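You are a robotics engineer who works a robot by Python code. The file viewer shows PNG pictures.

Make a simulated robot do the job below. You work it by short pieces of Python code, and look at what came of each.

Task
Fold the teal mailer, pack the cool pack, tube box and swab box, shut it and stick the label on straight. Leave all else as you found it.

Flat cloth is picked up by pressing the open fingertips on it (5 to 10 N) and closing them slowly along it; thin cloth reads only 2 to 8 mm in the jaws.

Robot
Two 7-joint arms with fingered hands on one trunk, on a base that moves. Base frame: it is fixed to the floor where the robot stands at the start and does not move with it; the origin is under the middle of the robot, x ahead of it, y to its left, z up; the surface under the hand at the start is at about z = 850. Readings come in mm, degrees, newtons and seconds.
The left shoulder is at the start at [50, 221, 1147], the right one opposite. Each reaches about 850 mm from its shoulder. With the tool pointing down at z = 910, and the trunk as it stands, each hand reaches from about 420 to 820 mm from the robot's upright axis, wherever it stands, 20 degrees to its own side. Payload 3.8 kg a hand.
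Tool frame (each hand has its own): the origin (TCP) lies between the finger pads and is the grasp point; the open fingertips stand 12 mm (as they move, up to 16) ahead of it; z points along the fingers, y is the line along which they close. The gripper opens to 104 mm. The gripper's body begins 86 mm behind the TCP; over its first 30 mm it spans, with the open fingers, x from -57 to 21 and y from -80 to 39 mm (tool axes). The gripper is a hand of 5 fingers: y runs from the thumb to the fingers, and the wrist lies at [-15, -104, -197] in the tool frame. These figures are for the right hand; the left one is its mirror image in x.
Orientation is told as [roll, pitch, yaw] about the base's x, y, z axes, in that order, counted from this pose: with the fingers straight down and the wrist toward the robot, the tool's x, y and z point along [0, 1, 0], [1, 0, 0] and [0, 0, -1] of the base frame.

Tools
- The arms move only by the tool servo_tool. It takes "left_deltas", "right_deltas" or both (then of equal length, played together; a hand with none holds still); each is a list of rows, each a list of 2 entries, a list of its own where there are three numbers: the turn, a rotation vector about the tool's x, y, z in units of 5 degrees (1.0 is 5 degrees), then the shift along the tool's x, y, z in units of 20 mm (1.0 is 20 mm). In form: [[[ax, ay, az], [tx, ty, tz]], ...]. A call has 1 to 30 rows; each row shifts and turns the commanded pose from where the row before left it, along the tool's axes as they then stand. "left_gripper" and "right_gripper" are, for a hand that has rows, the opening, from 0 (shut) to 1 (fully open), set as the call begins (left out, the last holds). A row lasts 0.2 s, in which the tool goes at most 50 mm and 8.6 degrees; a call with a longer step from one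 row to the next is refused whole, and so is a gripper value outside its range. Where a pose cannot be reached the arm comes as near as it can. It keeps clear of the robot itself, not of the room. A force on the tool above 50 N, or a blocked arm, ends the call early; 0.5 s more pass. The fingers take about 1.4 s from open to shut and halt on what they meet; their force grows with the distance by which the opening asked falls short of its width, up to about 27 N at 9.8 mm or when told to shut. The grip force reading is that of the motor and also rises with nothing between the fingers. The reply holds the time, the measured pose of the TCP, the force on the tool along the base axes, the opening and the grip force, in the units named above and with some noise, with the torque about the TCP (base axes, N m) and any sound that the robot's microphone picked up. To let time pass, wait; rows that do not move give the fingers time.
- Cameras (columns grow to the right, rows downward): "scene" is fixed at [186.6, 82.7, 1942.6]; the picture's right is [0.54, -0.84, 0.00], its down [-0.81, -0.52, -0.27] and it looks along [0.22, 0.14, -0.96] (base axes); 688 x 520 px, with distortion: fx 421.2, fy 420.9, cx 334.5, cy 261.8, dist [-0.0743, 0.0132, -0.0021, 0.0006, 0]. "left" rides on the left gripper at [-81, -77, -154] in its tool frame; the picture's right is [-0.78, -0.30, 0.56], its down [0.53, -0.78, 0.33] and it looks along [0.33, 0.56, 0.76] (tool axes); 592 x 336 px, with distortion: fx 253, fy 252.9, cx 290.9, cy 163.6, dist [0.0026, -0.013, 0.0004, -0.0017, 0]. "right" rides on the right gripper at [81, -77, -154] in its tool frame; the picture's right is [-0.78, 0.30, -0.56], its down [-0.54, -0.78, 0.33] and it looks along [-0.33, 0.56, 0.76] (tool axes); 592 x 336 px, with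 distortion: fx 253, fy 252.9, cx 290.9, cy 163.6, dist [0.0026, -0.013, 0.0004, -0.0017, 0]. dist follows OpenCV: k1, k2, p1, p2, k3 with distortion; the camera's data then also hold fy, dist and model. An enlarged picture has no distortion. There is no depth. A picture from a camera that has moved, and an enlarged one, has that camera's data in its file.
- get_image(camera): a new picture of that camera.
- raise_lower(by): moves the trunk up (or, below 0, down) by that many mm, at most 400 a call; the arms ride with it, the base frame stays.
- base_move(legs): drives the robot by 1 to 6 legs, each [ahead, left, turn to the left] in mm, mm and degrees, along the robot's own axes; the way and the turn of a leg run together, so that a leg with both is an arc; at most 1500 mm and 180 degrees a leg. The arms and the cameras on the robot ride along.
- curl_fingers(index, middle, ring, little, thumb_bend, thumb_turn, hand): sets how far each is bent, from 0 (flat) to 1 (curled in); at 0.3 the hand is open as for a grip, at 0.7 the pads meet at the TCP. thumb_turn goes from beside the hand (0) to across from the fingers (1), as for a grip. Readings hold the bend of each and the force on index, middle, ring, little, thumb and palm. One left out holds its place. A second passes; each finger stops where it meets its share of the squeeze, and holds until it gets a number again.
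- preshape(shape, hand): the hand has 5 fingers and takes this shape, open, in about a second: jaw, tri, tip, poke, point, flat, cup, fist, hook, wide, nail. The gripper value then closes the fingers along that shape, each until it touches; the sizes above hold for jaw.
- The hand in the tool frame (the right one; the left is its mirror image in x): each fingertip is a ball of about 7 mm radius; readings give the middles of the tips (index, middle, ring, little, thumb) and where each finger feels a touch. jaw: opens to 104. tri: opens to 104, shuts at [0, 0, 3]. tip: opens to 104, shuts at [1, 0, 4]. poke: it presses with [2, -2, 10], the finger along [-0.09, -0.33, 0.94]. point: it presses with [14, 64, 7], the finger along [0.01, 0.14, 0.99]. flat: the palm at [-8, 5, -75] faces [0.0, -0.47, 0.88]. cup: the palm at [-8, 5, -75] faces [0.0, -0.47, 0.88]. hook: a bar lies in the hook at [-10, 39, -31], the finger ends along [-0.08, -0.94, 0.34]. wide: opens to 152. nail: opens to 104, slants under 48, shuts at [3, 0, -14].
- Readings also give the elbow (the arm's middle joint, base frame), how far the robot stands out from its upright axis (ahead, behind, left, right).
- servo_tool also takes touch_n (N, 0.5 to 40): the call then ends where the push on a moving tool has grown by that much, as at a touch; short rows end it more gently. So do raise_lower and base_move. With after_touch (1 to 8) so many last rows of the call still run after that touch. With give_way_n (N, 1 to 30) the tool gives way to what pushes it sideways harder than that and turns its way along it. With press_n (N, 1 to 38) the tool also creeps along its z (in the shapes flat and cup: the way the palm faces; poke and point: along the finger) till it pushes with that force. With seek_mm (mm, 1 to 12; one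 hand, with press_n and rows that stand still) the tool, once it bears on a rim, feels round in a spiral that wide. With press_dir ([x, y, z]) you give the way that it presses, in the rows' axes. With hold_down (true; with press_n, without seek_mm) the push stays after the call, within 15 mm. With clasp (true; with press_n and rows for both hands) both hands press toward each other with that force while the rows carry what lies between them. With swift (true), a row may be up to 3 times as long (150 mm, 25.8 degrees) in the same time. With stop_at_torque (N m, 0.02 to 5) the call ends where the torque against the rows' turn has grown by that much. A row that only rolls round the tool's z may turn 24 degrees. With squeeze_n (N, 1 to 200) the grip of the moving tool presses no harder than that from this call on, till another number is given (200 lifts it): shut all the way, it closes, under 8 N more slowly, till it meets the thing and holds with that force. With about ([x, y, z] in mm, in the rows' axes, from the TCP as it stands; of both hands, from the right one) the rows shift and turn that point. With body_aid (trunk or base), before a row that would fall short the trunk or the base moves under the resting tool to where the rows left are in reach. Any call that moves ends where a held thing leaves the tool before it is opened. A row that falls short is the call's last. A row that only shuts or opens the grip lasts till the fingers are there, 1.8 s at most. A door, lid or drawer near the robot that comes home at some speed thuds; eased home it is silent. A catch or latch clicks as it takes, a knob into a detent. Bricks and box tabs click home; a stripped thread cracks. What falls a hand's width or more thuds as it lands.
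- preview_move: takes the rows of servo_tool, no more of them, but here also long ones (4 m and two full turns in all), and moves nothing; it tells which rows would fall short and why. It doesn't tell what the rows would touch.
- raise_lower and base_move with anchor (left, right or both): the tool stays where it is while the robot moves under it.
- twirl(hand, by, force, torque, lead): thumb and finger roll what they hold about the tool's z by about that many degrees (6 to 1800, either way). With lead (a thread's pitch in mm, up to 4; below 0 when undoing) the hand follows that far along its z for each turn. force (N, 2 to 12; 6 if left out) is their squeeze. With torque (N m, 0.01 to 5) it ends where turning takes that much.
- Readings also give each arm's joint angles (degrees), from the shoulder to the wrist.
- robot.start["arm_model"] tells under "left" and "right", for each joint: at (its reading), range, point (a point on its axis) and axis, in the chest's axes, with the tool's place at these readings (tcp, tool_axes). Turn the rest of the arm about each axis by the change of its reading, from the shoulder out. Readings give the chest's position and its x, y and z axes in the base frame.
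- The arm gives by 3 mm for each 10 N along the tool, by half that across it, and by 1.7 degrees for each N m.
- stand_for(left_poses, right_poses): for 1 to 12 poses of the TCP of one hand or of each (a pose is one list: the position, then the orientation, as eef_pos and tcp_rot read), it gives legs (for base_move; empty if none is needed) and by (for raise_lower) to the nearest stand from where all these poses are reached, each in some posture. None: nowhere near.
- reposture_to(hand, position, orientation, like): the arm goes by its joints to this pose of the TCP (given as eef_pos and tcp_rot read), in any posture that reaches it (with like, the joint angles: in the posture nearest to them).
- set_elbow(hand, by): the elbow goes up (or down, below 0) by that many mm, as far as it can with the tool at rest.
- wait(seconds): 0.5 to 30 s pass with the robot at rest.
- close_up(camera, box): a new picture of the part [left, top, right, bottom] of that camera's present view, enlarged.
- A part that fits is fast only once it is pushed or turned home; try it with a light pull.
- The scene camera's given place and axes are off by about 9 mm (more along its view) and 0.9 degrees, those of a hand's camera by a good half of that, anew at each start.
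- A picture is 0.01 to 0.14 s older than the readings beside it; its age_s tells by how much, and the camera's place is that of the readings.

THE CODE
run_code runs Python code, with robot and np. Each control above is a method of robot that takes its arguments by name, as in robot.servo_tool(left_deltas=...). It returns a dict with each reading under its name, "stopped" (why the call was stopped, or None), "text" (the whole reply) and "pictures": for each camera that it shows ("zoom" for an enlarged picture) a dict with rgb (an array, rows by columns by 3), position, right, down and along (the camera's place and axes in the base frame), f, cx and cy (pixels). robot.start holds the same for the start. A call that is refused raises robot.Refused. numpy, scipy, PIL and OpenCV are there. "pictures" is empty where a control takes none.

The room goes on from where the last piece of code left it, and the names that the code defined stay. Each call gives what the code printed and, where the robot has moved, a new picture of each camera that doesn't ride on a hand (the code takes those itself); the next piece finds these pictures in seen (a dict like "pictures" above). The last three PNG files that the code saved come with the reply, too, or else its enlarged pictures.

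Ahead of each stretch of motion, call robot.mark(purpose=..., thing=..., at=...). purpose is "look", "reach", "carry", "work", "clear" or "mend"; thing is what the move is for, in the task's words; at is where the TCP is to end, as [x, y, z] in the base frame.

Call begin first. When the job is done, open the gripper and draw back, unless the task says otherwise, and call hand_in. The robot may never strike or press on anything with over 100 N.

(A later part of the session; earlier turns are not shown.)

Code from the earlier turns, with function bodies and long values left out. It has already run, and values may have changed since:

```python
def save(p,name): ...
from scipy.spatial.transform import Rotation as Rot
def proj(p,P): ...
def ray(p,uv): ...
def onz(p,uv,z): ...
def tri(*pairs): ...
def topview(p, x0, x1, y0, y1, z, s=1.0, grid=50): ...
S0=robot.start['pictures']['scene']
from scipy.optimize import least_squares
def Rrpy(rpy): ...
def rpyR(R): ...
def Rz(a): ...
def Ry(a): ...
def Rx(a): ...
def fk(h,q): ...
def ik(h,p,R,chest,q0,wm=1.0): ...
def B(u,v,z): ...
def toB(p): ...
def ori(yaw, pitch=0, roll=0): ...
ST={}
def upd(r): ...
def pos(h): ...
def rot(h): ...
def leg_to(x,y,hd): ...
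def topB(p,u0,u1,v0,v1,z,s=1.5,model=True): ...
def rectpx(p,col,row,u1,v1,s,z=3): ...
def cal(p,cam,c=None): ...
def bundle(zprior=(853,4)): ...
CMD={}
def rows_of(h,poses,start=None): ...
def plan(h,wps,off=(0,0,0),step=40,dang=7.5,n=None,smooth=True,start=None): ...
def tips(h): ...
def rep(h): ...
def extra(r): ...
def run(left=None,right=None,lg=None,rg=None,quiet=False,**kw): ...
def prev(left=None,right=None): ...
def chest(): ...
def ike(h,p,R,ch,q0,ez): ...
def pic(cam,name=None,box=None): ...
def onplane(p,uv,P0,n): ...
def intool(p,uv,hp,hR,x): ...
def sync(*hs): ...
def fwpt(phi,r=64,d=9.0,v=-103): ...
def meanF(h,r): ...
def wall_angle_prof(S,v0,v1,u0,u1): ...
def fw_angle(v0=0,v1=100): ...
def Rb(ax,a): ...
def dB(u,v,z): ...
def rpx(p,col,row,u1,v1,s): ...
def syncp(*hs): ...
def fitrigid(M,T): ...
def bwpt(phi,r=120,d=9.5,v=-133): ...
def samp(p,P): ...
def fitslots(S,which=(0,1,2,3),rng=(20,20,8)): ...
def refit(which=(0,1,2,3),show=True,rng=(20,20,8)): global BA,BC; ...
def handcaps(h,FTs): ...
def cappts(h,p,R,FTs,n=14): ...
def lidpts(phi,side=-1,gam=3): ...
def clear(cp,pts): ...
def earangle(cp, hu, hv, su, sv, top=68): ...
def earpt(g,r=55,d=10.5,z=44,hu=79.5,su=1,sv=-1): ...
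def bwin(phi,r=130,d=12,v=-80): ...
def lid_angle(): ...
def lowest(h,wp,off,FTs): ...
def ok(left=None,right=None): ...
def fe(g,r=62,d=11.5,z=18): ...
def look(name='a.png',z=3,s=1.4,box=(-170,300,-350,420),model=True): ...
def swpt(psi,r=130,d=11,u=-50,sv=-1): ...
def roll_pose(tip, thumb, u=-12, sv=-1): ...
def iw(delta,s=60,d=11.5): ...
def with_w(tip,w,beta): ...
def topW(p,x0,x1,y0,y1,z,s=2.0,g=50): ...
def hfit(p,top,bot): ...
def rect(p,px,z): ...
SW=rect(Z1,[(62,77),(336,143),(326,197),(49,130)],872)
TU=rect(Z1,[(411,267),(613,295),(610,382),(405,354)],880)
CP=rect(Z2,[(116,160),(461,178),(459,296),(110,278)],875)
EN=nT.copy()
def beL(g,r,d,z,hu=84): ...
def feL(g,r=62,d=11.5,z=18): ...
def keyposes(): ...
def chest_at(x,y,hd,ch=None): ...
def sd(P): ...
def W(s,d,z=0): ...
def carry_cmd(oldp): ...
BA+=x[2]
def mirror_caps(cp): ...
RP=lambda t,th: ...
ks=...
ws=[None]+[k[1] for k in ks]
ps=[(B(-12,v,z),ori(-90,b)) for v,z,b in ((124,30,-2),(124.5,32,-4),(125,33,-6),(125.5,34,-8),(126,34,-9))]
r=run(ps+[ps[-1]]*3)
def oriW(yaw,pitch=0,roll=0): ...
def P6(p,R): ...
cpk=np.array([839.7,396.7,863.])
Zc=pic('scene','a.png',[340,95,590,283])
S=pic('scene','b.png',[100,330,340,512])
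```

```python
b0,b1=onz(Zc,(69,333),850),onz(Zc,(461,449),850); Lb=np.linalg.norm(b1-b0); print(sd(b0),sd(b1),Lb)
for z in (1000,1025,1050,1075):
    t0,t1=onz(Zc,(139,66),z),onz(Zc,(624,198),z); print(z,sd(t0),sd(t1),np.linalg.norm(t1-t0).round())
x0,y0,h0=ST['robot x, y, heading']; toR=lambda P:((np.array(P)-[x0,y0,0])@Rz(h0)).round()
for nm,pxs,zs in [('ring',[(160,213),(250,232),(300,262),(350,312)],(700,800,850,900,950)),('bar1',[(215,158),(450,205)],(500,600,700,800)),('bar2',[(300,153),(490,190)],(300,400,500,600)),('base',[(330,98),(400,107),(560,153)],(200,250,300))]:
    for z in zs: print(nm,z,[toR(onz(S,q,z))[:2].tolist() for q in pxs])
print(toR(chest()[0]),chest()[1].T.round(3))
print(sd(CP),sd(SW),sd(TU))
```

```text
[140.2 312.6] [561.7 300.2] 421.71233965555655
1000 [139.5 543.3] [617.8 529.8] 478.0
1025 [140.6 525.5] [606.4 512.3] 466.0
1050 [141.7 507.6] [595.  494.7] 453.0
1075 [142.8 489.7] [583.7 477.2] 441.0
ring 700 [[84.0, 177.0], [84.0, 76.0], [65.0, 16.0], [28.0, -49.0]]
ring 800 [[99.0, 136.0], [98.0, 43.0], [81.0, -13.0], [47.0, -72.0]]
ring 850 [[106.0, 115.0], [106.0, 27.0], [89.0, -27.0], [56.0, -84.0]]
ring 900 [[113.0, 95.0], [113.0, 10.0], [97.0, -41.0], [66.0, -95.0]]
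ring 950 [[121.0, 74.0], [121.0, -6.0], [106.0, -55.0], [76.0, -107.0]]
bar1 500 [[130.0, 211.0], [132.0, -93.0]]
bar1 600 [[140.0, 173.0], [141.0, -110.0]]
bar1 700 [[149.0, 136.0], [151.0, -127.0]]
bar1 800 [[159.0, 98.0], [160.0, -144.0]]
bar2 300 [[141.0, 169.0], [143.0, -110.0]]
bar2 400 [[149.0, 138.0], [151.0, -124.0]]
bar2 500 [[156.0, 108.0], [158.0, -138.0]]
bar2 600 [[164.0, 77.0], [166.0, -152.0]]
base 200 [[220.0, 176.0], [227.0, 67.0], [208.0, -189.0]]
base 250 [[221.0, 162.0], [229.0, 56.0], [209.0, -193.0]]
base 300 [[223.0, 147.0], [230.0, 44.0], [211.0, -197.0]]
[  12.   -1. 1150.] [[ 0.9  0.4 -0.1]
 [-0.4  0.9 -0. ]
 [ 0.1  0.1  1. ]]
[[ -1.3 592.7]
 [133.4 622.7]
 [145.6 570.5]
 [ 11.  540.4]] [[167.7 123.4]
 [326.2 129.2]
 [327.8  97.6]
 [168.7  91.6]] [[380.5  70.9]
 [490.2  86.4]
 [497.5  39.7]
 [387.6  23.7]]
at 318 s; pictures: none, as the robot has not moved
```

```python
TA=np.degrees(np.arctan2(EN[1],EN[0]))
def oriT(yaw,pitch=0,roll=0): return oriW(TA+yaw,pitch,roll)
cardP=np.array([W(s,313-(s-140)*0.03+150*t_,262*t_) for s in np.arange(140,300,8) for t_ in np.linspace(0,1,30)]+[W(s,613-(s-140)*0.03-150*t_,262*t_) for s in np.arange(140,300,8) for t_ in np.linspace(0,1,30)])
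def armclear(pts,P,rad=(55,45)):
    out=[]
    for (a,b),r_ in zip(((pts[1],pts[3]),(pts[3],pts[5])),rad):
        Q_=a+(b-a)*np.linspace(0,1,25)[:,None]; out.append(round(np.linalg.norm(Q_[:,None]-P[None],axis=2).min()-r_))
    return out
JR=np.array([[6,59,3],[-11,59,4],[-28,60,0],[-43,57,-19],[0,-60,2.]])
qR=np.array(ST['right_joint angles'])
for rs,rd,hd in [(-170,-225,39),(-170,-235,42),(-140,-235,42),(-200,-235,45)]:
    rp=W(rs,rd); ch=chest_at(rp[0],rp[1],hd); print('stand',rs,rd,hd)
    tests=[('cool',W(52,578,12),oriT(13,-5,12)),('cool',W(52,578,12),oriT(13,-5,-12)),('cool hi',W(40,560,70),oriT(13,-5,-12)),('tube',W(439,55,12),oriT(8)),('swab',W(247,110,9),oriT(2)),('label',W(591,130,75),oriT(0,-85)),('label',W(591,130,75),oriT(-30,-85))]
    for nm,p,R in tests:
        q,e,m,pts=ik('right',p,R,ch,np.array([70,35,-50,90,60,-70,-20.]))
        print('  ',nm,round(e),round(m),q.round(),'wrist',sd(pts[5]),'elbow',sd(pts[3]),round(pts[3][2]-850),armclear(pts,cardP),min(clear(cappts('right',p,R,JR),toB(cardP)).items(),key=lambda a:a[1]))
```

```text
stand -170 -225 39
   cool 0 47 [ 57.  46. -20.  49.  63. -56.  -9.] wrist [133.4 473. ] elbow [139.1 144.1] 177 [179, -38] ('wrist', -24)
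   cool 0 58 [ 55.  47. -30.  63.  37. -57.   8.] wrist [ 53.6 454. ] elbow [144.3 138.6] 171 [181, 29] ('wrist', 40)
   cool hi 0 48 [ 56.  51. -29.  73.  37. -67.  11.] wrist [ 41.6 436. ] elbow [158.4 136.8] 184 [189, 52] ('wrist', 51)
   tube 2 0 [  70.  147. -112.   95.  164.  -39.  -87.] wrist [470.1 -44.3] elbow [ 263.7 -221.1] 395 [461, 402] ('idx', 228)
   swab 0 0 [ 10. 147. -90. 137.  97.  33.  16.] wrist [265.8   6.1] elbow [191.  -33.8] 524 [461, 320] ('ring', 129)
   label 33 9 [-31.  52.  58.  11.  14.  94.  63.] wrist [569.3 -79.2] elbow [277.7 -87.9] 159 [372, 371] ('th', 341)
   label 0 47 [-19.  24.  87.  57. -13.  57.  50.] wrist [501.2 -55.6] elbow [ 195.3 -148. ] 67 [408, 364] ('cam', 285)
stand -170 -235 42
   cool 0 46 [ 56.  50. -21.  48.  67. -55. -10.] wrist [133.4 473. ] elbow [138.1 143.9] 184 [183, -38] ('wrist', -24)
   cool 0 57 [ 52.  49. -24.  63.  36. -58.   6.] wrist [ 53.6 454. ] elbow [136.1 136.8] 167 [181, 30] ('wrist', 40)
   cool hi 0 50 [ 54.  54. -27.  73.  39. -65.  11.] wrist [ 41.6 436. ] elbow [157.5 135.2] 189 [193, 52] ('wrist', 51)
   tube 10 0 [  71.  147. -114.   91.  164.  -41.  -86.] wrist [476.  -37.2] elbow [ 263.8 -211. ] 389 [463, 398] ('idx', 228)
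   swab 0 1 [  1. 146. -91. 136.  98.  41.  19.] wrist [265.7   6.1] elbow [168.2   6.4] 521 [460, 320] ('ring', 129)
   label 38 9 [-33.  50.  67.  11.   8.  93.  64.] wrist [563.6 -79.7] elbow [271.3 -88.3] 160 [373, 371] ('th', 341)
   label 0 45 [-21.  24.  89.  54. -11.  58.  49.] wrist [501.2 -55.6] elbow [ 196.5 -146.4] 74 [408, 364] ('cam', 285)
stand -140 -235 42
   cool 0 49 [ 56.  48. -22.  51.  63. -55.  -5.] wrist [133.4 473. ] elbow [160.6 145.2] 178 [179, -41] ('wrist', -24)
   cool 0 56 [ 53.  46. -26.  64.  33. -59.   9.] wrist [ 53.6 454. ] elbow [153.9 142.1] 166 [175, 27] ('wrist', 40)
   cool hi 0 48 [ 56.  52. -29.  73.  37. -67.  14.] wrist [ 41.6 436. ] elbow [173.2 142.4] 186 [185, 50] ('wrist', 51)
   tube 24 0 [  68.  147. -113.   96.  164.  -38.  -84.] wrist [483.9 -24.6] elbow [ 291.8 -206.4] 399 [456, 390] ('idx', 228)
   swab 12 0 [ 31. 147. -98. 141. -68. -18. 172.] wrist [261.    9.5] elbow [ 246.8 -104.5] 504 [456, 312] ('ring', 129)
   label 17 9 [-33.  49.  58.  11.  17.  96.  63.] wrist [587.5 -77.6] elbow [298.4 -87.4] 155 [370, 373] ('th', 341)
   label 0 40 [-19.  17.  90.  65. -13.  54.  50.] wrist [501.2 -55.6] elbow [ 196.4 -160.6] 55 [416, 367] ('cam', 285)
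stand -200 -235 45
   cool 0 46 [ 50.  55. -16.  48.  72. -56. -14.] wrist [133.4 473. ] elbow [118.8 144.1] 187 [185, -35] ('wrist', -24)
   cool 0 60 [ 46.  58. -23.  65.  44. -55.   6.] wrist [ 53.6 454. ] elbow [130.  134.2] 182 [191, 32] ('wrist', 40)
   cool hi 0 51 [ 45.  61. -19.  75.  44. -64.   9.] wrist [ 41.6 436. ] elbow [144.  129.4] 194 [200, 53] ('wrist', 51)
   tube 8 0 [  76.  147. -116.   81.  164.  -48.  -88.] wrist [475. -40.] elbow [ 235.  -195.2] 371 [466, 400] ('idx', 228)
   swab 0 5 [-12. 142. -94. 130.  97.  55.  26.] wrist [265.7   6.1] elbow [120.8  69.7] 495 [403, 320] ('ring', 129)
   label 65 9 [-39.  48.  64.  11.  18.  91.  64.] wrist [532.9 -80.7] elbow [237.  -83.9] 167 [373, 366] ('th', 341)
   label 0 31 [-28.  35.  89.  33.  -3.  67.  48.] wrist [501.2 -55.6] elbow [ 202.4 -113.3] 114 [384, 354] ('cam', 285)
at 318 s; pictures: none, as the robot has not moved
```

```python
sync('right'); p,R=CMD['right']
wp=[(B(-12,-124,55),ori(95,2),30),(B(-14,-128,104),ori(93,0),35),(B(-35,-200,116),ori(60,0)),(B(-40,-275,116),ori(20,-2,-3)),(B(-21,-333,112),ori(-16,-5,-8))]
Rp=plan('right',wp,step=45,dang=8.3)
pl,Rl_=CMD['left']; Lp=[(B(-12,126.5,31),Rl_),(B(-12,126.5,29),Rl_)]
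for p_,R_ in Rp: print(toB(p_).round(),min(clear(cappts('right',p_,R_,JR),lidpts(85.5,-1,14)).items(),key=lambda a:a[1]),end=' | ')
if ok(Lp,Rp):
    robot.mark(purpose='reach',thing='cool pack',at=[float(x) for x in W(52,578,12)])
    r=run(Lp,Rp,rg=1.0); print(r.get('left_touch'))
    S=look()
```

```text
[ -12. -123.   38.] ('wrist', 32) | [ -13. -125.   68.] ('palmL', 35) | [ -14. -128.  101.] ('palmL', 43) | [ -19. -144.  107.] ('palmL', 48) | [ -24. -161.  110.] ('palmL', 49) | [ -29. -178.  112.] ('lit', 46) | [ -34. -196.  115.] ('lit', 40) | [ -36. -211.  116.] ('lit', 39) | [ -37. -226.  116.] ('lit', 49) | [ -38. -240.  116.] ('ring', 64) | [ -39. -255.  116.] ('idx', 76) | [ -40. -270.  116.] ('idx', 86) | [ -37. -283.  115.] ('idx', 98) | [ -33. -296.  115.] ('idx', 111) | [ -29. -308.  114.] ('idx', 125) | [ -25. -321.  113.] ('palmI', 136) | [ -21. -333.  112.] ('cam', 141) | 17 rows: ['every row is in reach']
left t 324.1 tcpB [ -8.9 127.5  32. ] err [3.1 1.  3. ] rot [ -0.5  -8.8 -62.5] F(B) [-0.7 -0.2  4.5] w 11.3 ff [13.6, 5.8, 1.0, 0.9, 22.1, 0.0] q [ 37.  41. -23. 103.  88. -84. -51.]
right t 324.1 tcpB [ -20.5 -338.   109.6] err [ 0.5 -5.  -2.4] rot [-8.5 -5.  11.9] F(B) [0.5 1.  0. ] w 97.8 ff [0.0, 0.0, 0.0, 0.0, 0.1, 0.0] q [ 77.  78. -68. 124.  48. -77.  57.]
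  >> left joints allow a turn about the tool's z of: [140.0, -120.0]
  >> right joints allow a turn about the tool's z of: [120.0, -210.0]
[[-7.0, 10.6, 3.2], [10.9, 8.7, 2.1], [26.9, 6.6, -1.9], [42.1, 7.5, -13.1], [-0.5, -0.4, 0.9]]
at 324 s; pictures: scene, a.png
```

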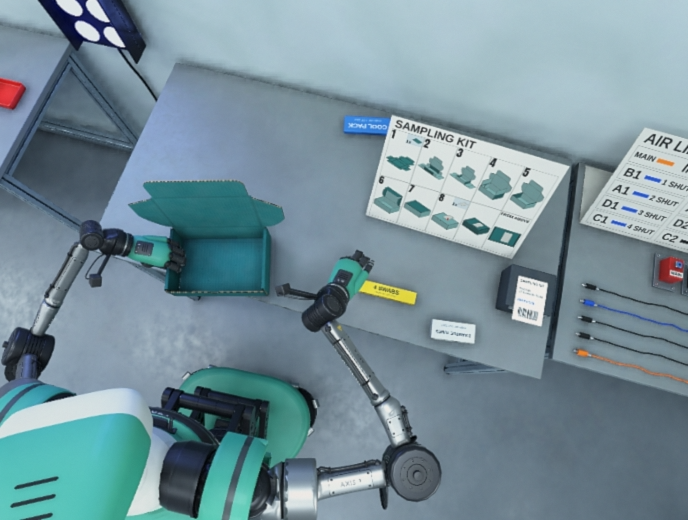

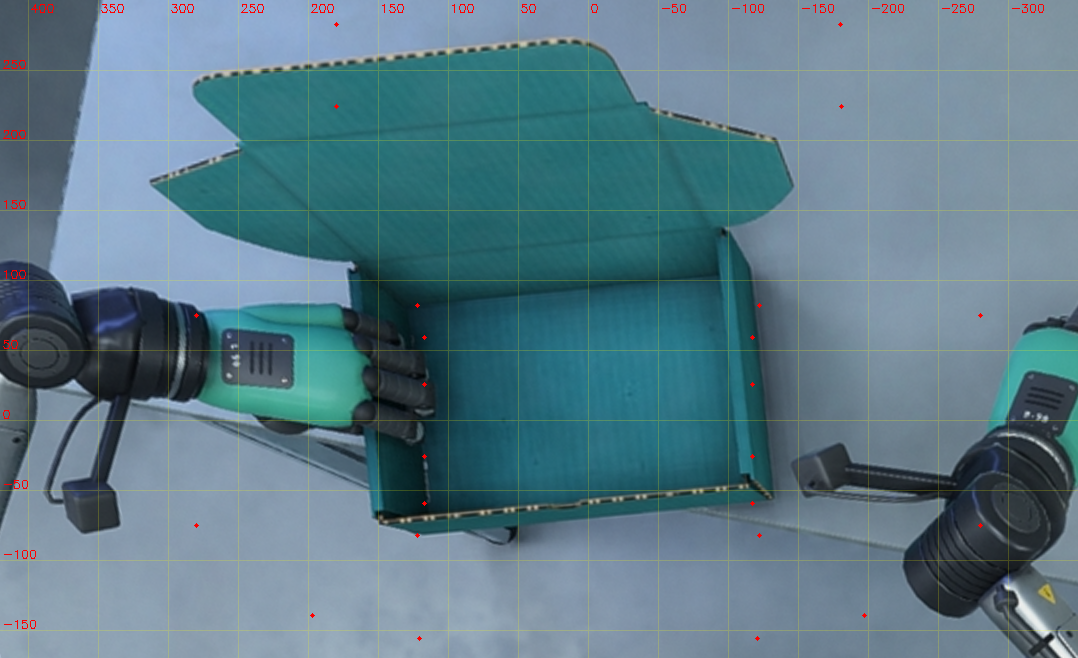

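```python
c=proj(cal(S0,'scene'),B(30,10,60)); S=pic('scene','a.png',[c[0]-85,c[1]-70,c[0]+85,c[1]+58]); Z=pic('right','b.png'); L=pic('left','c.png')
```

```text
at 327 s; pictures: a.png, b.png, c.png
```

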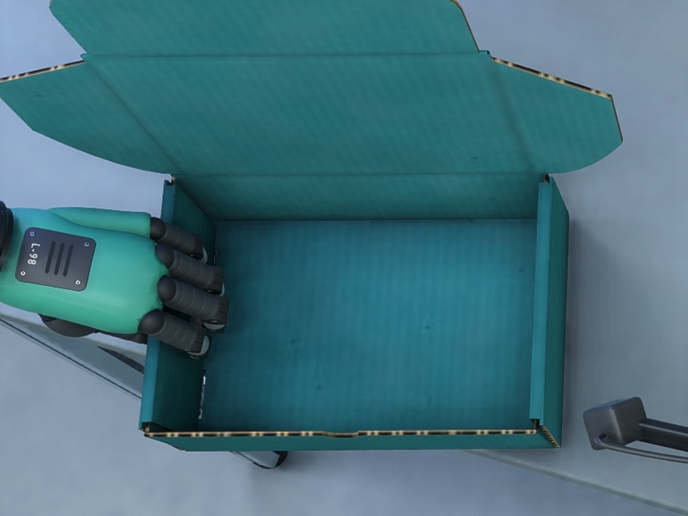

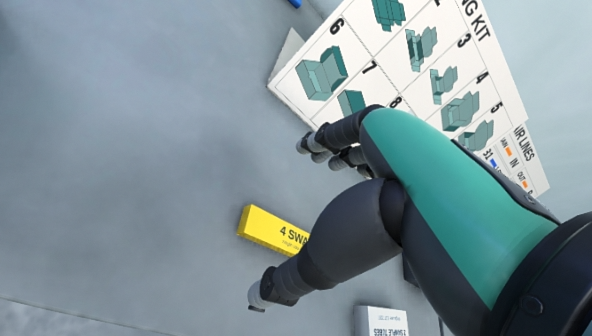

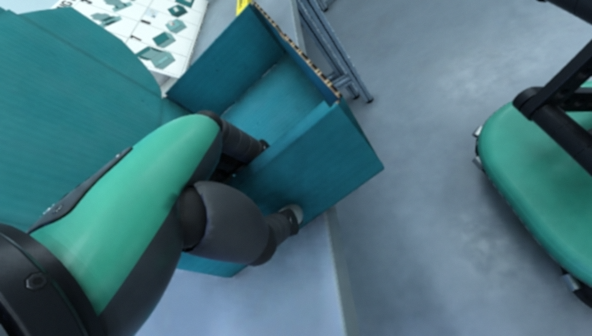

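```python
def fitbox(obs,free=(0,1,2,3,4,5),verbose=True):
    # obs: (picture, box point, pixel)
    def full(x): y=np.zeros(6); y[list(free)]=x; return y
    def T(y,P): return B(*(Rot.from_euler('xyz',y[3:],degrees=True).apply(np.array(P,float))+y[:3]))
    def f(x): y=full(x); return np.concatenate([(proj(p,T(y,P))-np.array(q))/p['f']*np.linalg.norm(T(y,P)-p['position']) for p,P,q in obs])
    s=least_squares(f,np.zeros(len(free))); y=full(s.x)
    if verbose: print('fit',y.round(1),'res mm',f(s.x).round(1))
    return y
obs=[(S,(-83.5,123,76),(146,434)),(S,(-83.5,-123,76),(541,431)),(S,(-83.5,-128,1),(560,447)),(S,(83.5,-128,1),(569,215)),(S,(87,-122,76),(547,179)),(S,(87,122,76),(173,180)),(S,(82,-118,3),(537,220)),
     (L,(-83.5,128,1),(384,169)),(L,(83.5,128,1),(235,277)),(L,(-83.5,-123,76),(253,3)),(L,(-83.5,123,76),(340,98))]
y=fitbox(obs)
```

```text
fit [10.7  2.8  2.4  0.4  0.2  6.1] res mm [-1.  -0.7 -3.3 -1.9  0.7  2.6 -0.9  1.  -2.9 -3.2 -1.3 -1.1 11.4 -1.6  5.3 -3.4 -2.3  1.2  1.6  1.9  0.5 -0.3]
at 327 s; pictures: none, as the robot has not moved
```

```python
BC=B(10.7,2.8,0); BA+=6.1
def drive(s,d,hd):
    global BC,BA
    oldp=list(ST['robot x, y, heading']); rp=W(s,d); leg=leg_to(rp[0],rp[1],hd); print('leg',np.round(leg,1))
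    r=upd(robot.base_move(legs=[leg])); print(r['stopped'],r['time'],r['robot x, y, heading'],sd(r['robot x, y, heading'][:2])); extra(r); carry_cmd(oldp)
    return r,oldp
def ride(oldp,P,A):
    n_=ST['robot x, y, heading']; Q=Rz(n_[2]-oldp[2]); return np.r_[n_[:2],0]+Q@(P-np.r_[oldp[:2],0]),A+n_[2]-oldp[2]
pl,Rl_=CMD['left']
robot.mark(purpose='carry',thing='mailer, slid onto the table while the base comes in reach of the cool pack',at=[float(x) for x in W(-420,110,33)])
r=run([(pl+[0,0,3.5],Rl_)],quiet=True); print(r['left_ft_force'])
r,oldp=drive(-120,-255,40)
BC,BA=ride(oldp,BC,BA); print(sd(BC),BA); rep('left'); rep('right'); print(sd(pos('right')))
Z=pic('right','b.png'); S=look()
```

```text
[0.3, 0.0, 0.0]
leg [178.  -56.5  17.7]
None 331.4 [-15.2, 335.8, 39.6] [-120.7 -253.5]
[-328.9  202.9] 51.26525792042882
left t 331.4 tcpB [ -8.3 124.6  34.2] err [ 1.2 -0.8  1.7] rot [ -0.7  -8.6 -44.9] F(B) [-0.   0.4 -1. ] w 11.0 ff [13.6, 5.2, 1.4, 1.1, 21.4, 0.1] q [ 37.  41. -23. 104.  88. -84. -50.]
right t 331.4 tcpB [ -64.3 -336.9  107.6] err [ 2.9 -6.4 -4.4] rot [-8.6 -5.  29.7] F(B) [-0.1 -0.3  0.1] w 97.8 ff [0.1, 0.0, 0.0, 0.0, 0.0, 0.0] q [ 77.  78. -68. 125.  48. -77.  57.]
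[-14.  339.1]
at 332 s; pictures: scene, b.png, a.png
```

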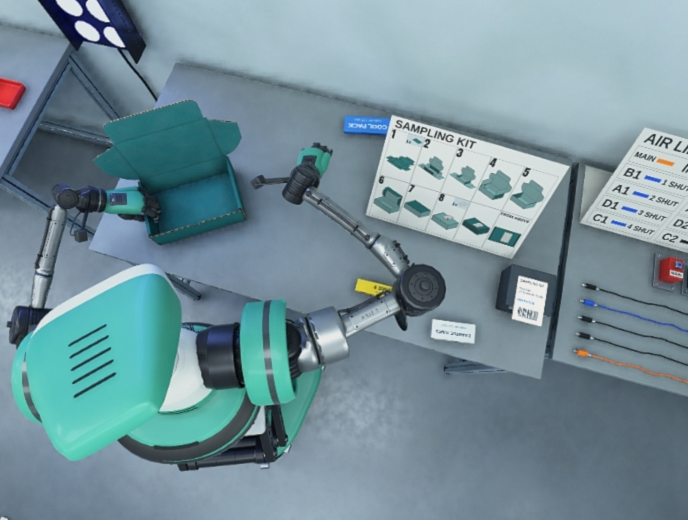

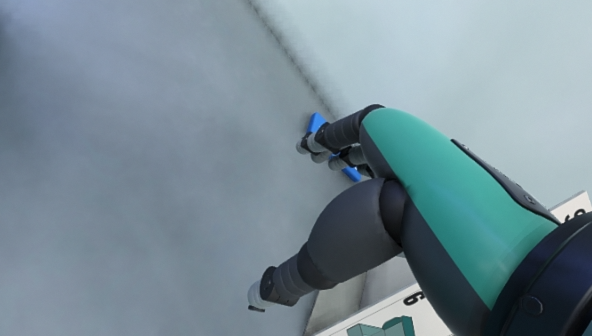

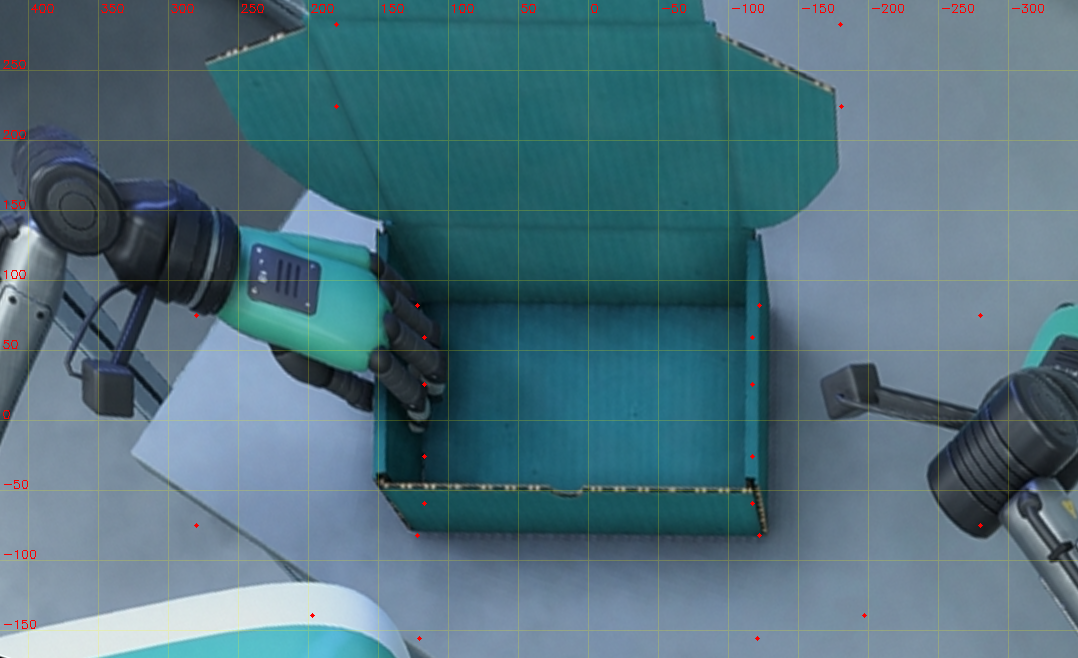

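```python
def armpts(h,q=None):
    cp,cR=chest(); return fk(h,np.array(ST[h+'_joint angles']) if q is None else q)[2]@cR.T+cp
pts=armpts('right'); print(sd(pts[[1,3,5]]),pts[[1,3,5],2]-850,armclear(pts,cardP))
sync('right')
Rg=oriT(13,-5,-12)
ps=plan('right',[(W(10,470,100),Rg),(W(30,535,78),Rg,30)],step=45)
if ok(right=ps):
    r=run(right=ps)
    pts=armpts('right'); print(sd(pts[[1,3,5]]),pts[[1,3,5],2]-850,armclear(pts,cardP),sd(pos('right')))
    Z=pic('right','b.png'); Z2=pic('scene','a.png',[310,95,420,178])
```

```text
[[  66.3 -117.2]
 [ 290.5   70.9]
 [  -3.5  217.6]] [296.3 274.5 295.5] [288, 221]
6 rows: ['every row is in reach']
right t 335.9 tcpB [  73.7 -481.1   78.2] err [0.6 2.3 0.2] rot [-12.   -4.8  30. ] F(B) [0.2 0.7 0.2] w 97.8 ff [0.0, 0.0, 0.0, 0.0, 0.1, 0.1] q [ 81.  56. -69.  74.  49. -61.  29.]
  >> right joints allow a turn about the tool's z of: [90.0, -60.0]
[[  67.9 -118.6]
 [ 210.3  134.2]
 [  29.8  409.2]] [294.1 249.5 263.5] [222, 71] [ 27.7 534.2]
at 337 s; pictures: scene, b.png, a.png
```

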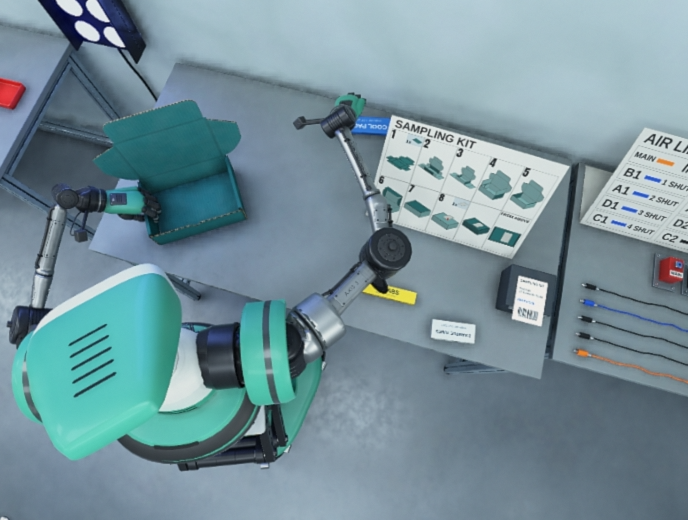

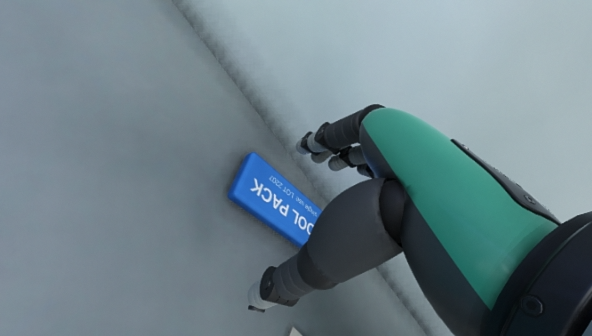

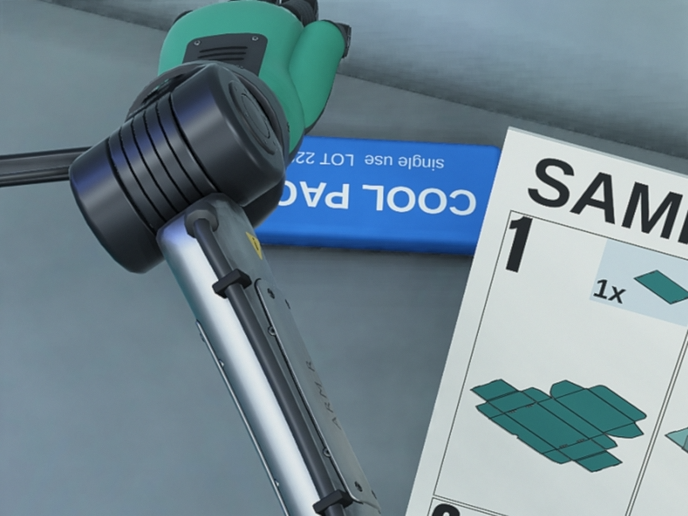

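```python
Zr=pic('right','b.png',[195,140,385,248]); Zr2=pic('right','c.png',[230,280,330,336])
```

```text
at 339 s; pictures: b.png, c.png
```

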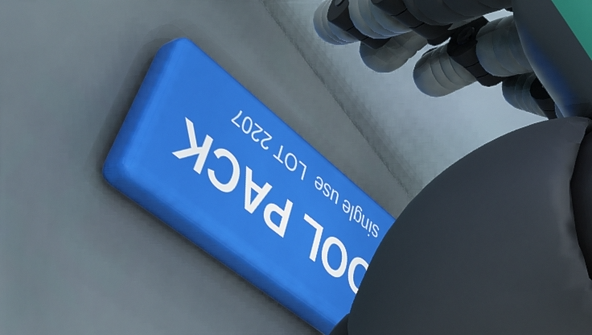

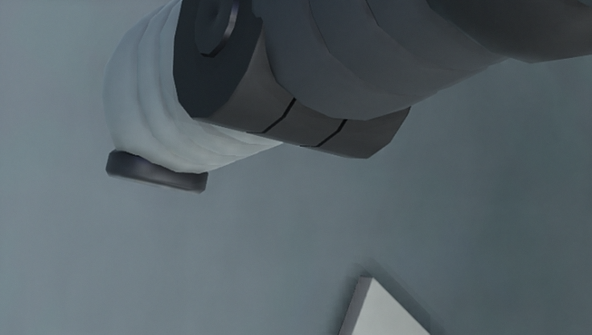

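```python
for a,b in [((388,183),(323,229)),((388,213),(311,260)),((351,182),(292,202)),((351,212),(279,237))]:
    X,e=tri((Z2,a),(Zr,b)); print(sd(X),round(X[2]-850,1),np.round(e,1))
for z in (866,870,874):
    far=[onz(Zr,q,z-2) for q in [(190,38),(395,215)]]; near=[onz(Zr,q,853) for q in [(108,183),(315,333)]]; end=[onz(Zr,q,853) for q in [(103,168),(160,50)]]
    print(z,sd(far).tolist(),sd(near).tolist(),sd(end).tolist())
    print('  scene',sd([onz(Z2,q,z-2) for q in [(310,139),(498,146)]]).tolist(),sd([onz(Z2,q,853) for q in [(265,246),(472,254)]]).tolist())
print('card rear foot',sd(onz(Zr2,(365,276),852)))
```

```text
[ 84.9 593.6] 14.6 [1. 1.]
[ 88.5 581.3] 10.9 [0.3 0.3]
[ 67.2 589.8] 14.6 [0.4 0.4]
[ 71.1 576.4] 11.7 [0.3 0.3]
866 [[0.1, 601.9], [115.3, 628.1]] [[12.6, 547.8], [110.3, 567.5]] [[8.4, 550.1], [-2.0, 597.9]]
  scene [[41.5, 608.5], [131.2, 630.1]] [[34.6, 551.8], [133.2, 575.4]]
870 [[-1.1, 598.1], [111.7, 623.7]] [[12.6, 547.8], [110.3, 567.5]] [[8.4, 550.1], [-2.0, 597.9]]
  scene [[42.0, 605.8], [131.4, 627.3]] [[34.6, 551.8], [133.2, 575.4]]
874 [[-2.3, 594.3], [108.0, 619.4]] [[12.6, 547.8], [110.3, 567.5]] [[8.4, 550.1], [-2.0, 597.9]]
  scene [[42.5, 603.0], [131.6, 624.5]] [[34.6, 551.8], [133.2, 575.4]]
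card rear foot [145.7 501.5]
at 339 s; pictures: none, as the robot has not moved
```

```python
syncp('right')
Rg=oriT(12.3,0,-8); g0=W(62,587.6,0)
ps=plan('right',[(W(52,576,52),oriT(12.5,-2,-9),24),(g0+[0,0,34],Rg,20),(g0+[0,0,20],Rg,14)])
q,e,m,pts=ik('right',g0+[0,0,12],Rg,chest(),np.array(ST['right_joint angles'])); print(e,m,q.round(),sd(pts[5]),armclear(pts,cardP),min(clear(cappts('right',g0+[0,0,12],Rg,JR),toB(cardP)).items(),key=lambda a:a[1]))
if ok(right=ps):
    r=run(right=ps,rg=82/104); print(sd(tips('right')),tips('right')[:,2]-850,r['right_fingertips'],r.get('right_touch'))
    Z=pic('right','b.png'); pts=armpts('right'); print(sd(pts[[1,3,5]]),pts[[1,3,5],2]-850,armclear(pts,cardP))
    Z2=pic('scene','a.png',[310,95,420,178])
```

```text
0.002025555053995712 34.535151379864885 [ 79.  40. -59.  37.  56. -52.   4.] [ 72.  482.9] [192, 13] ('wrist', 19)
5 rows: ['every row is in reach']
right t 342.8 tcpB [  99.3 -539.    24.5] err [0.8 0.5 4.5] rot [-7.6 -1.1 29.4] F(B) [0.1 1.6 8.5] w 86.8 ff [7.1, 1.6, 0.0, 0.0, 0.0, 0.1] q [ 81.  42. -66.  39.  61. -51.   6.]
  >> right joints allow a turn about the tool's z of: [50.0, -10.0]
[[ 45.7 634.6]
 [ 62.  637.3]
 [ 77.1 641.9]
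 [ 90.4 644.3]
 [ 72.5 540. ]] [18.8 23.4 28.8 46.  20.5] [[6.0, 48.8, 5.9], [-11.0, 48.0, 3.5], [-27.3, 49.4, 0.3], [-42.9, 49.2, -15.0], [-0.4, -49.3, 3.1]] [[5.5, 49.0, 10.0], [-7.2, 49.2, 11.6], None, None, None]
[[  67.1 -119.7]
 [ 143.2  158.3]
 [  73.9  479.7]] [296.  240.2 222.3] [198, 11]
at 343 s; pictures: scene, b.png, a.png
```

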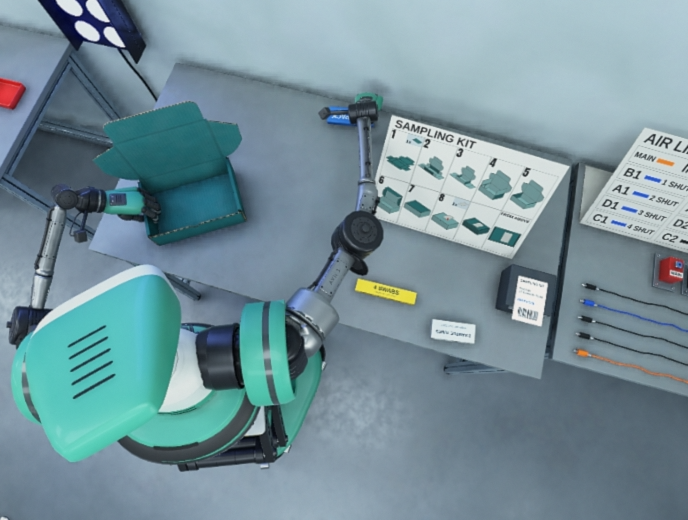

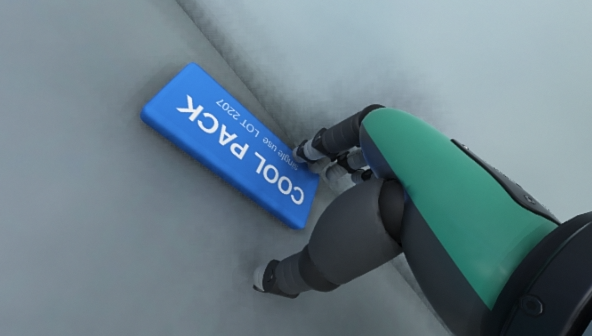

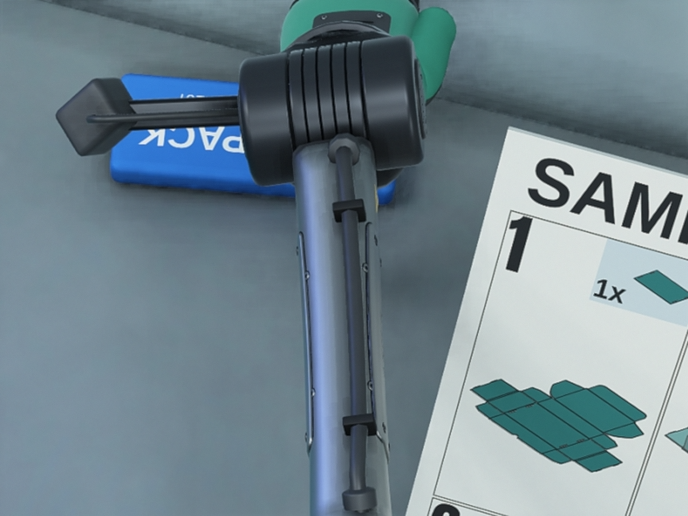

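```python
Zr=pic('right','b.png',[90,50,420,238])
print(sd([onz(Z2,q,862) for q in [(124,74),(238,82)]]).tolist(),sd([onz(Z2,q,853) for q in [(112,181),(392,205)]]).tolist())
for q,z in [((191,63),862),((141,116),853),((300,230),853),((320,175),862)]: print(q,sd(onz(Z,q,z)))
print(r['text'])
```

```text
[[-57.2, 620.3], [-1.6, 631.5]] [[-47.7, 566.1], [88.6, 591.1]]
(191, 63) [-57.8 618. ]
(141, 116) [-47.8 567.7]
(300, 230) [ 93.  594.8]
(320, 175) [ 79.  646.6]
time: 342.8
left_eef_pos: [254.9, 739.4, 883.6]
left_tcp_rot: [-0.8, -8.7, -44.9]
left_ft_force: [-0.4, 0.2, -0.2]
left_moment: [0.02, 0.07, 0.05]
left_grip_width: 11.5
left_gripper_force: 27.1
left_shape: jaw
left_bend: [0.66, 0.66, 0.67, 0.68, 0.68, 1.0]
left_finger forces: [14.8, 4.9, 1.6, 1.2, 22.7, 0.0]
left_fingertips: [[-7.0, 12.7, 4.0], [10.6, 13.1, 3.2], [26.9, 13.2, -1.0], [43.1, 13.0, -12.6], [-0.8, -4.7, 0.3]]
left_touch: [[-6.2, 9.0, 3.1], [11.6, 8.2, 1.8], [26.9, 7.4, -2.0], [42.0, 8.0, -13.7], [1.0, -0.2, 0.8]]
left_joint angles: [37.0, 41.1, -23.1, 103.7, 87.6, -83.9, -50.5]
left_elbow: [-125.7, 763.0, 959.7]
right_eef_pos: [842.6, 409.1, 874.5]
right_tcp_rot: [-7.6, -1.1, 29.4]
right_ft_force: [-1.2, 1.1, 8.5]
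right_moment: [0.24, -0.31, 0.08]
right_grip_width: 86.8
right_gripper_force: 9.8
right_shape: jaw
right_bend: [0.35, 0.39, 0.38, 0.39, 0.38, 0.99]
right_finger forces: [7.1, 1.6, 0.0, 0.0, 0.0, 0.1]
right_fingertips: [[6.0, 48.8, 5.9], [-11.0, 48.0, 3.5], [-27.3, 49.4, 0.3], [-42.9, 49.2, -15.0], [-0.4, -49.3, 3.1]]
right_touch: [[5.5, 49.0, 10.0], [-7.2, 49.2, 11.6], -, -, -]
right_joint angles: [81.3, 42.3, -65.6, 39.3, 60.8, -51.2, 6.4]
right_elbow: [456.9, 205.3, 1088.2]
right joints allow a turn about the tool's z of: [50.0, -10.0]
trunk travel left (down, up): [-225.0, 232.0]
robot x, y, heading: [-15.5, 335.6, 39.6]
stands out: [778.0, 353.0, 484.0, 543.0]
chest position: [-3.3, 341.1, 1151.2]
chest axes: [[0.7633, 0.6305, -0.1411], [-0.637, 0.7709, -0.0008], [0.1083, 0.0905, 0.99]]
at 343 s; pictures: b.png
```

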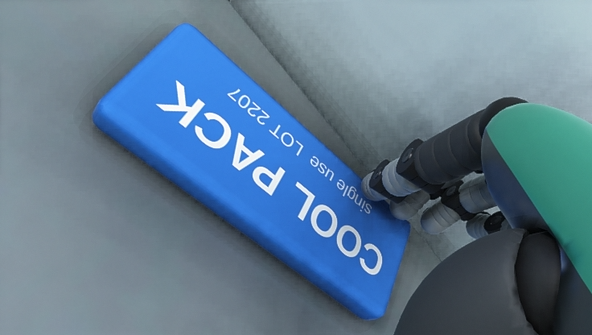

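```python
a_=np.array([np.cos(np.radians(11)),np.sin(np.radians(11))]); n_=np.array([-a_[1],a_[0]]); cS=np.array([16.5,606.5])
g=cS-8*a_-10*n_; g0=W(*g,0); Rg=oriT(11,-1,-4)
p,R=CMD['right']
ps=plan('right',[(p+[0,0,17],R,17),(g0+[0,0,37],Rg,28)])
robot.mark(purpose='mend',thing='cool pack, which had shifted',at=[float(x) for x in g0+[0,0,13]])
if ok(right=ps):
    r=run(right=ps,rg=85/104); print(sd(tips('right')),tips('right')[:,2]-850,r.get('right_touch'))
    Z=pic('right','b.png'); Zr=pic('right','c.png',[150,70,400,212])
```

```text
3 rows: ['every row is in reach']
right t 344.0 tcpB [ 131.3 -502.8   37.3] err [-2.4 -1.6  0.3] rot [-4.  -1.1 28. ] F(B) [ 0.5 -0.2 -1.1] w 85.3 ff [0.0, 0.0, 0.1, 0.0, 0.0, 0.1] q [ 84.  35. -64.  33.  60. -52.   8.]
  >> right joints allow a turn about the tool's z of: [40.0, -10.0]
[[ -1.7 641.5]
 [ 15.2 645.3]
 [ 31.2 648.4]
 [ 43.6 650.3]
 [ 22.9 545.1]] [34.  34.8 40.4 56.  33.4] None
at 344 s; pictures: scene, b.png, c.png
```

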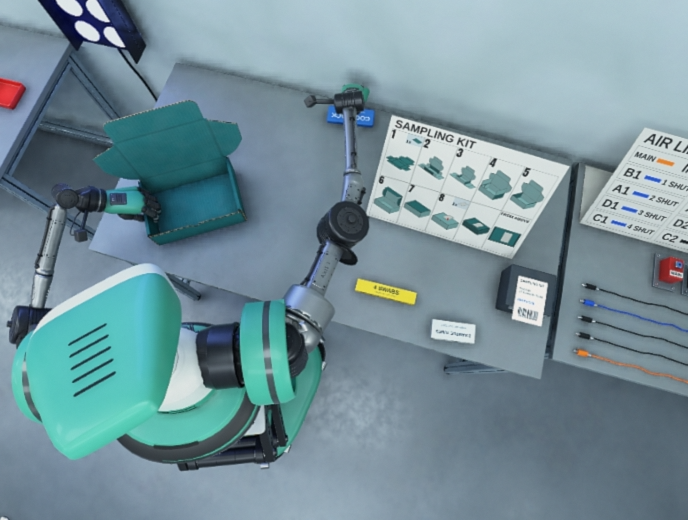

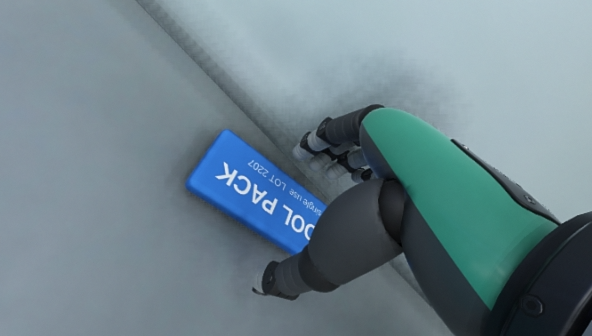

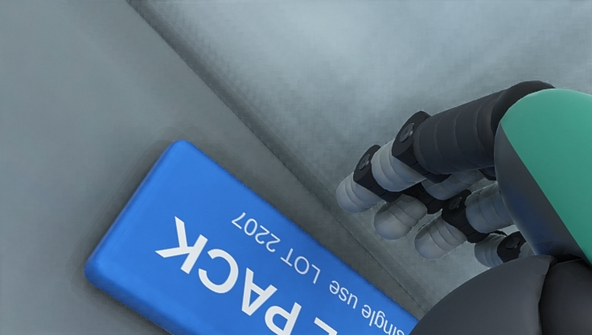

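```python
far=sd([onz(Zr,q,861) for q in [(186,140),(418,320)]]); print(far.tolist(),((far-cS)@n_).round(1),((sd(tips('right'))-cS)@n_).round(1),((sd([onz(Z,q,853) for q in [(187,187),(288,253)]])-cS)@n_).round(1),sd([onz(Zr,q,850) for q in [(128,0),(300,180)]]).tolist())
if abs(((far-cS)@n_).max()-28)<4:
    syncp('right'); p,R=CMD['right']; gp=W(*(cS-8*a_-9.5*n_),0)
    ps=[(gp+[0,0,z],R) for z in (28,21,16,12,9)]
    r=run(right=ps,touch_n=3); print(sd(tips('right')),tips('right')[:,2]-850,r.get('right_touch'))
    Z=pic('right','b.png')
```

```text
[[-57.0, 626.8], [59.5, 644.7]] [34.  29.3] [ 37.8  38.3  38.3  37.8 -61.5] [-21.5 -27.1] [[-107.3, 661.8], [-13.7, 661.1]]
at 344 s; pictures: none, as the robot has not moved
```

```python
Rm=rot('right'); pm=pos('right')
toT=lambda P:((P-pm)@Rm).round(1)
for nm,q,x in [('tip',(357,193),6),('dip',(368,165),13),('pip',(411,128),15),('pip back',(418,112),9),('dip back',(375,146),8),('mcp back',(540,82),9)]:
    print(nm,toT(onplane(Zr,q,pm+Rm@np.array([x,0,0]),Rm[:,0])))
Sw=pic('scene','a.png',[90,30,230,136]); Sw2=pic('scene','b.png',[290,60,400,143])
print(sd([onz(Sw2,q,850) for q in [(0,190),(200,240)]]))
```

```text
tip [ 6.  53.9  3.2]
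dip [ 13.   53.6 -12.5]
pip [ 15.   54.1 -36.7]
pip back [  9.   73.4 -26.8]
dip back [ 8.  73.2 -1.7]
mcp back [  9.   46.7 -80.5]
[[-199.   651.6]
 [ -91.9  651.1]]
at 344 s; pictures: a.png, b.png
```

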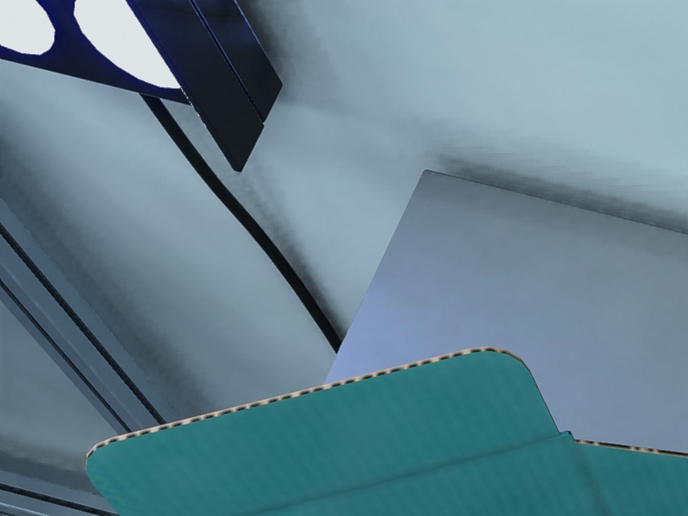

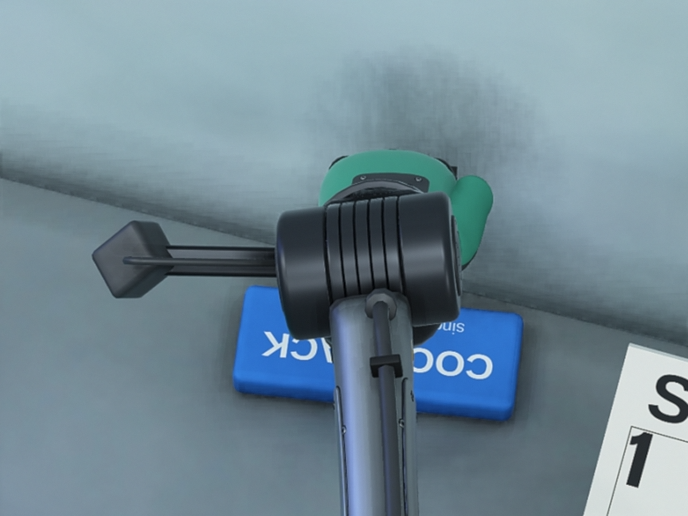

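```python
far=sd([onz(Sw2,q,861) for q in [(249,286),(521,313)]]); near=sd([onz(Sw2,q,853) for q in [(238,391),(508,421)]])
print(far.tolist(),near.tolist(),((far-cS)@n_).round(1),((near-cS)@n_).round(1))
syncp('right'); R=oriT(9.5,-1,-4); gp=W(*(cS-8*a_-7*n_),0)
ps=[(gp+[0,0,z],R) for z in (29,22,17,13,9)]
r=run(right=ps,touch_n=3); print(sd(tips('right')),tips('right')[:,2]-850,r.get('right_touch'))
Z=pic('right','b.png')
```

```text
[[-57.8, 624.2], [77.3, 646.5]] [[-47.8, 569.9], [86.0, 590.4]] [31.6 27.7] [-23.7 -29.1]
right t 346.1 tcpB [ 137.5 -503.1   11.5] err [0. 0. 0.] rot [-4.  -1.  26.9] F(B) [-0.6 -0.6  1.2] w 85.4 ff [0.1, 0.0, 0.0, 0.0, 0.9, 0.0] q [ 84.  30. -64.  23.  60. -48.   6.]
STOPPED stopped in row 5 (right hand): the force on the tool changed by as much as was asked; the commanded pose now lies on the row's line, as far along as the tool got
  >> right joints allow a turn about the tool's z of: [30.0, 0.0]
  >> stopped in row 5 (right hand): the force on the tool changed by as much as was asked; the commanded pose now lies on the row's line, as far along as the tool got
[[ -4.  647. ]
 [ 13.  650.6]
 [ 29.1 653.4]
 [ 41.5 655. ]
 [ 19.3 549.1]] [ 8.2  8.9 14.5 30.1  6.5] [None, None, None, None, [2.3, -55.9, 10.4]]
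at 346 s; pictures: scene, b.png
```

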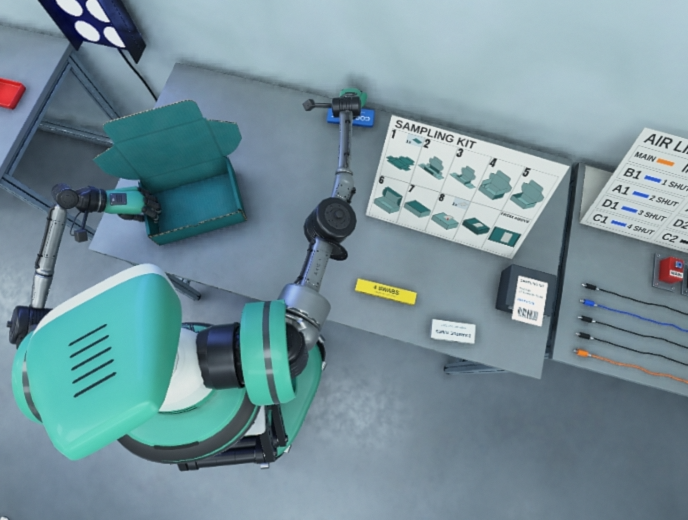

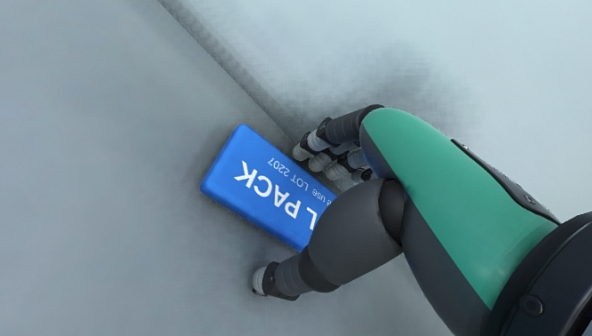

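```python
p,R=pos('right'),CMD['right'][1]
robot.mark(purpose='reach',thing='cool pack',at=[float(x) for x in p])
r=run(right=[(p+[0,0,0.8],R)],rg=0.0,squeeze_n=14); print(r['right_gripper_force'],sd(tips('right')),tips('right')[:,2]-850,r.get('right_touch'))
Z=pic('right','b.png')
```

```text
right t 348.0 tcpB [ 138.7 -501.3   12.7] err [1.2 1.9 0.4] rot [-4.  -1.  26.9] F(B) [-1.3 -0.4  1.6] w 51.1 ff [3.8, 2.4, 1.5, 0.1, 10.0, 0.1] q [ 84.  30. -64.  23.  60. -49.   6.]
  >> right joints allow a turn about the tool's z of: [30.0, 0.0]
13.5 [[ -2.8 630. ]
 [ 13.6 632.1]
 [ 30.6 634.5]
 [ 41.2 648.9]
 [ 14.1 565.6]] [ 8.6  9.7 14.1 28.4  8.9] [[6.3, 27.2, 4.2], [-10.6, 26.3, 3.7], [-27.9, 24.7, 0.1], None, [0.7, -30.4, 5.4]]
at 348 s; pictures: scene, b.png
```

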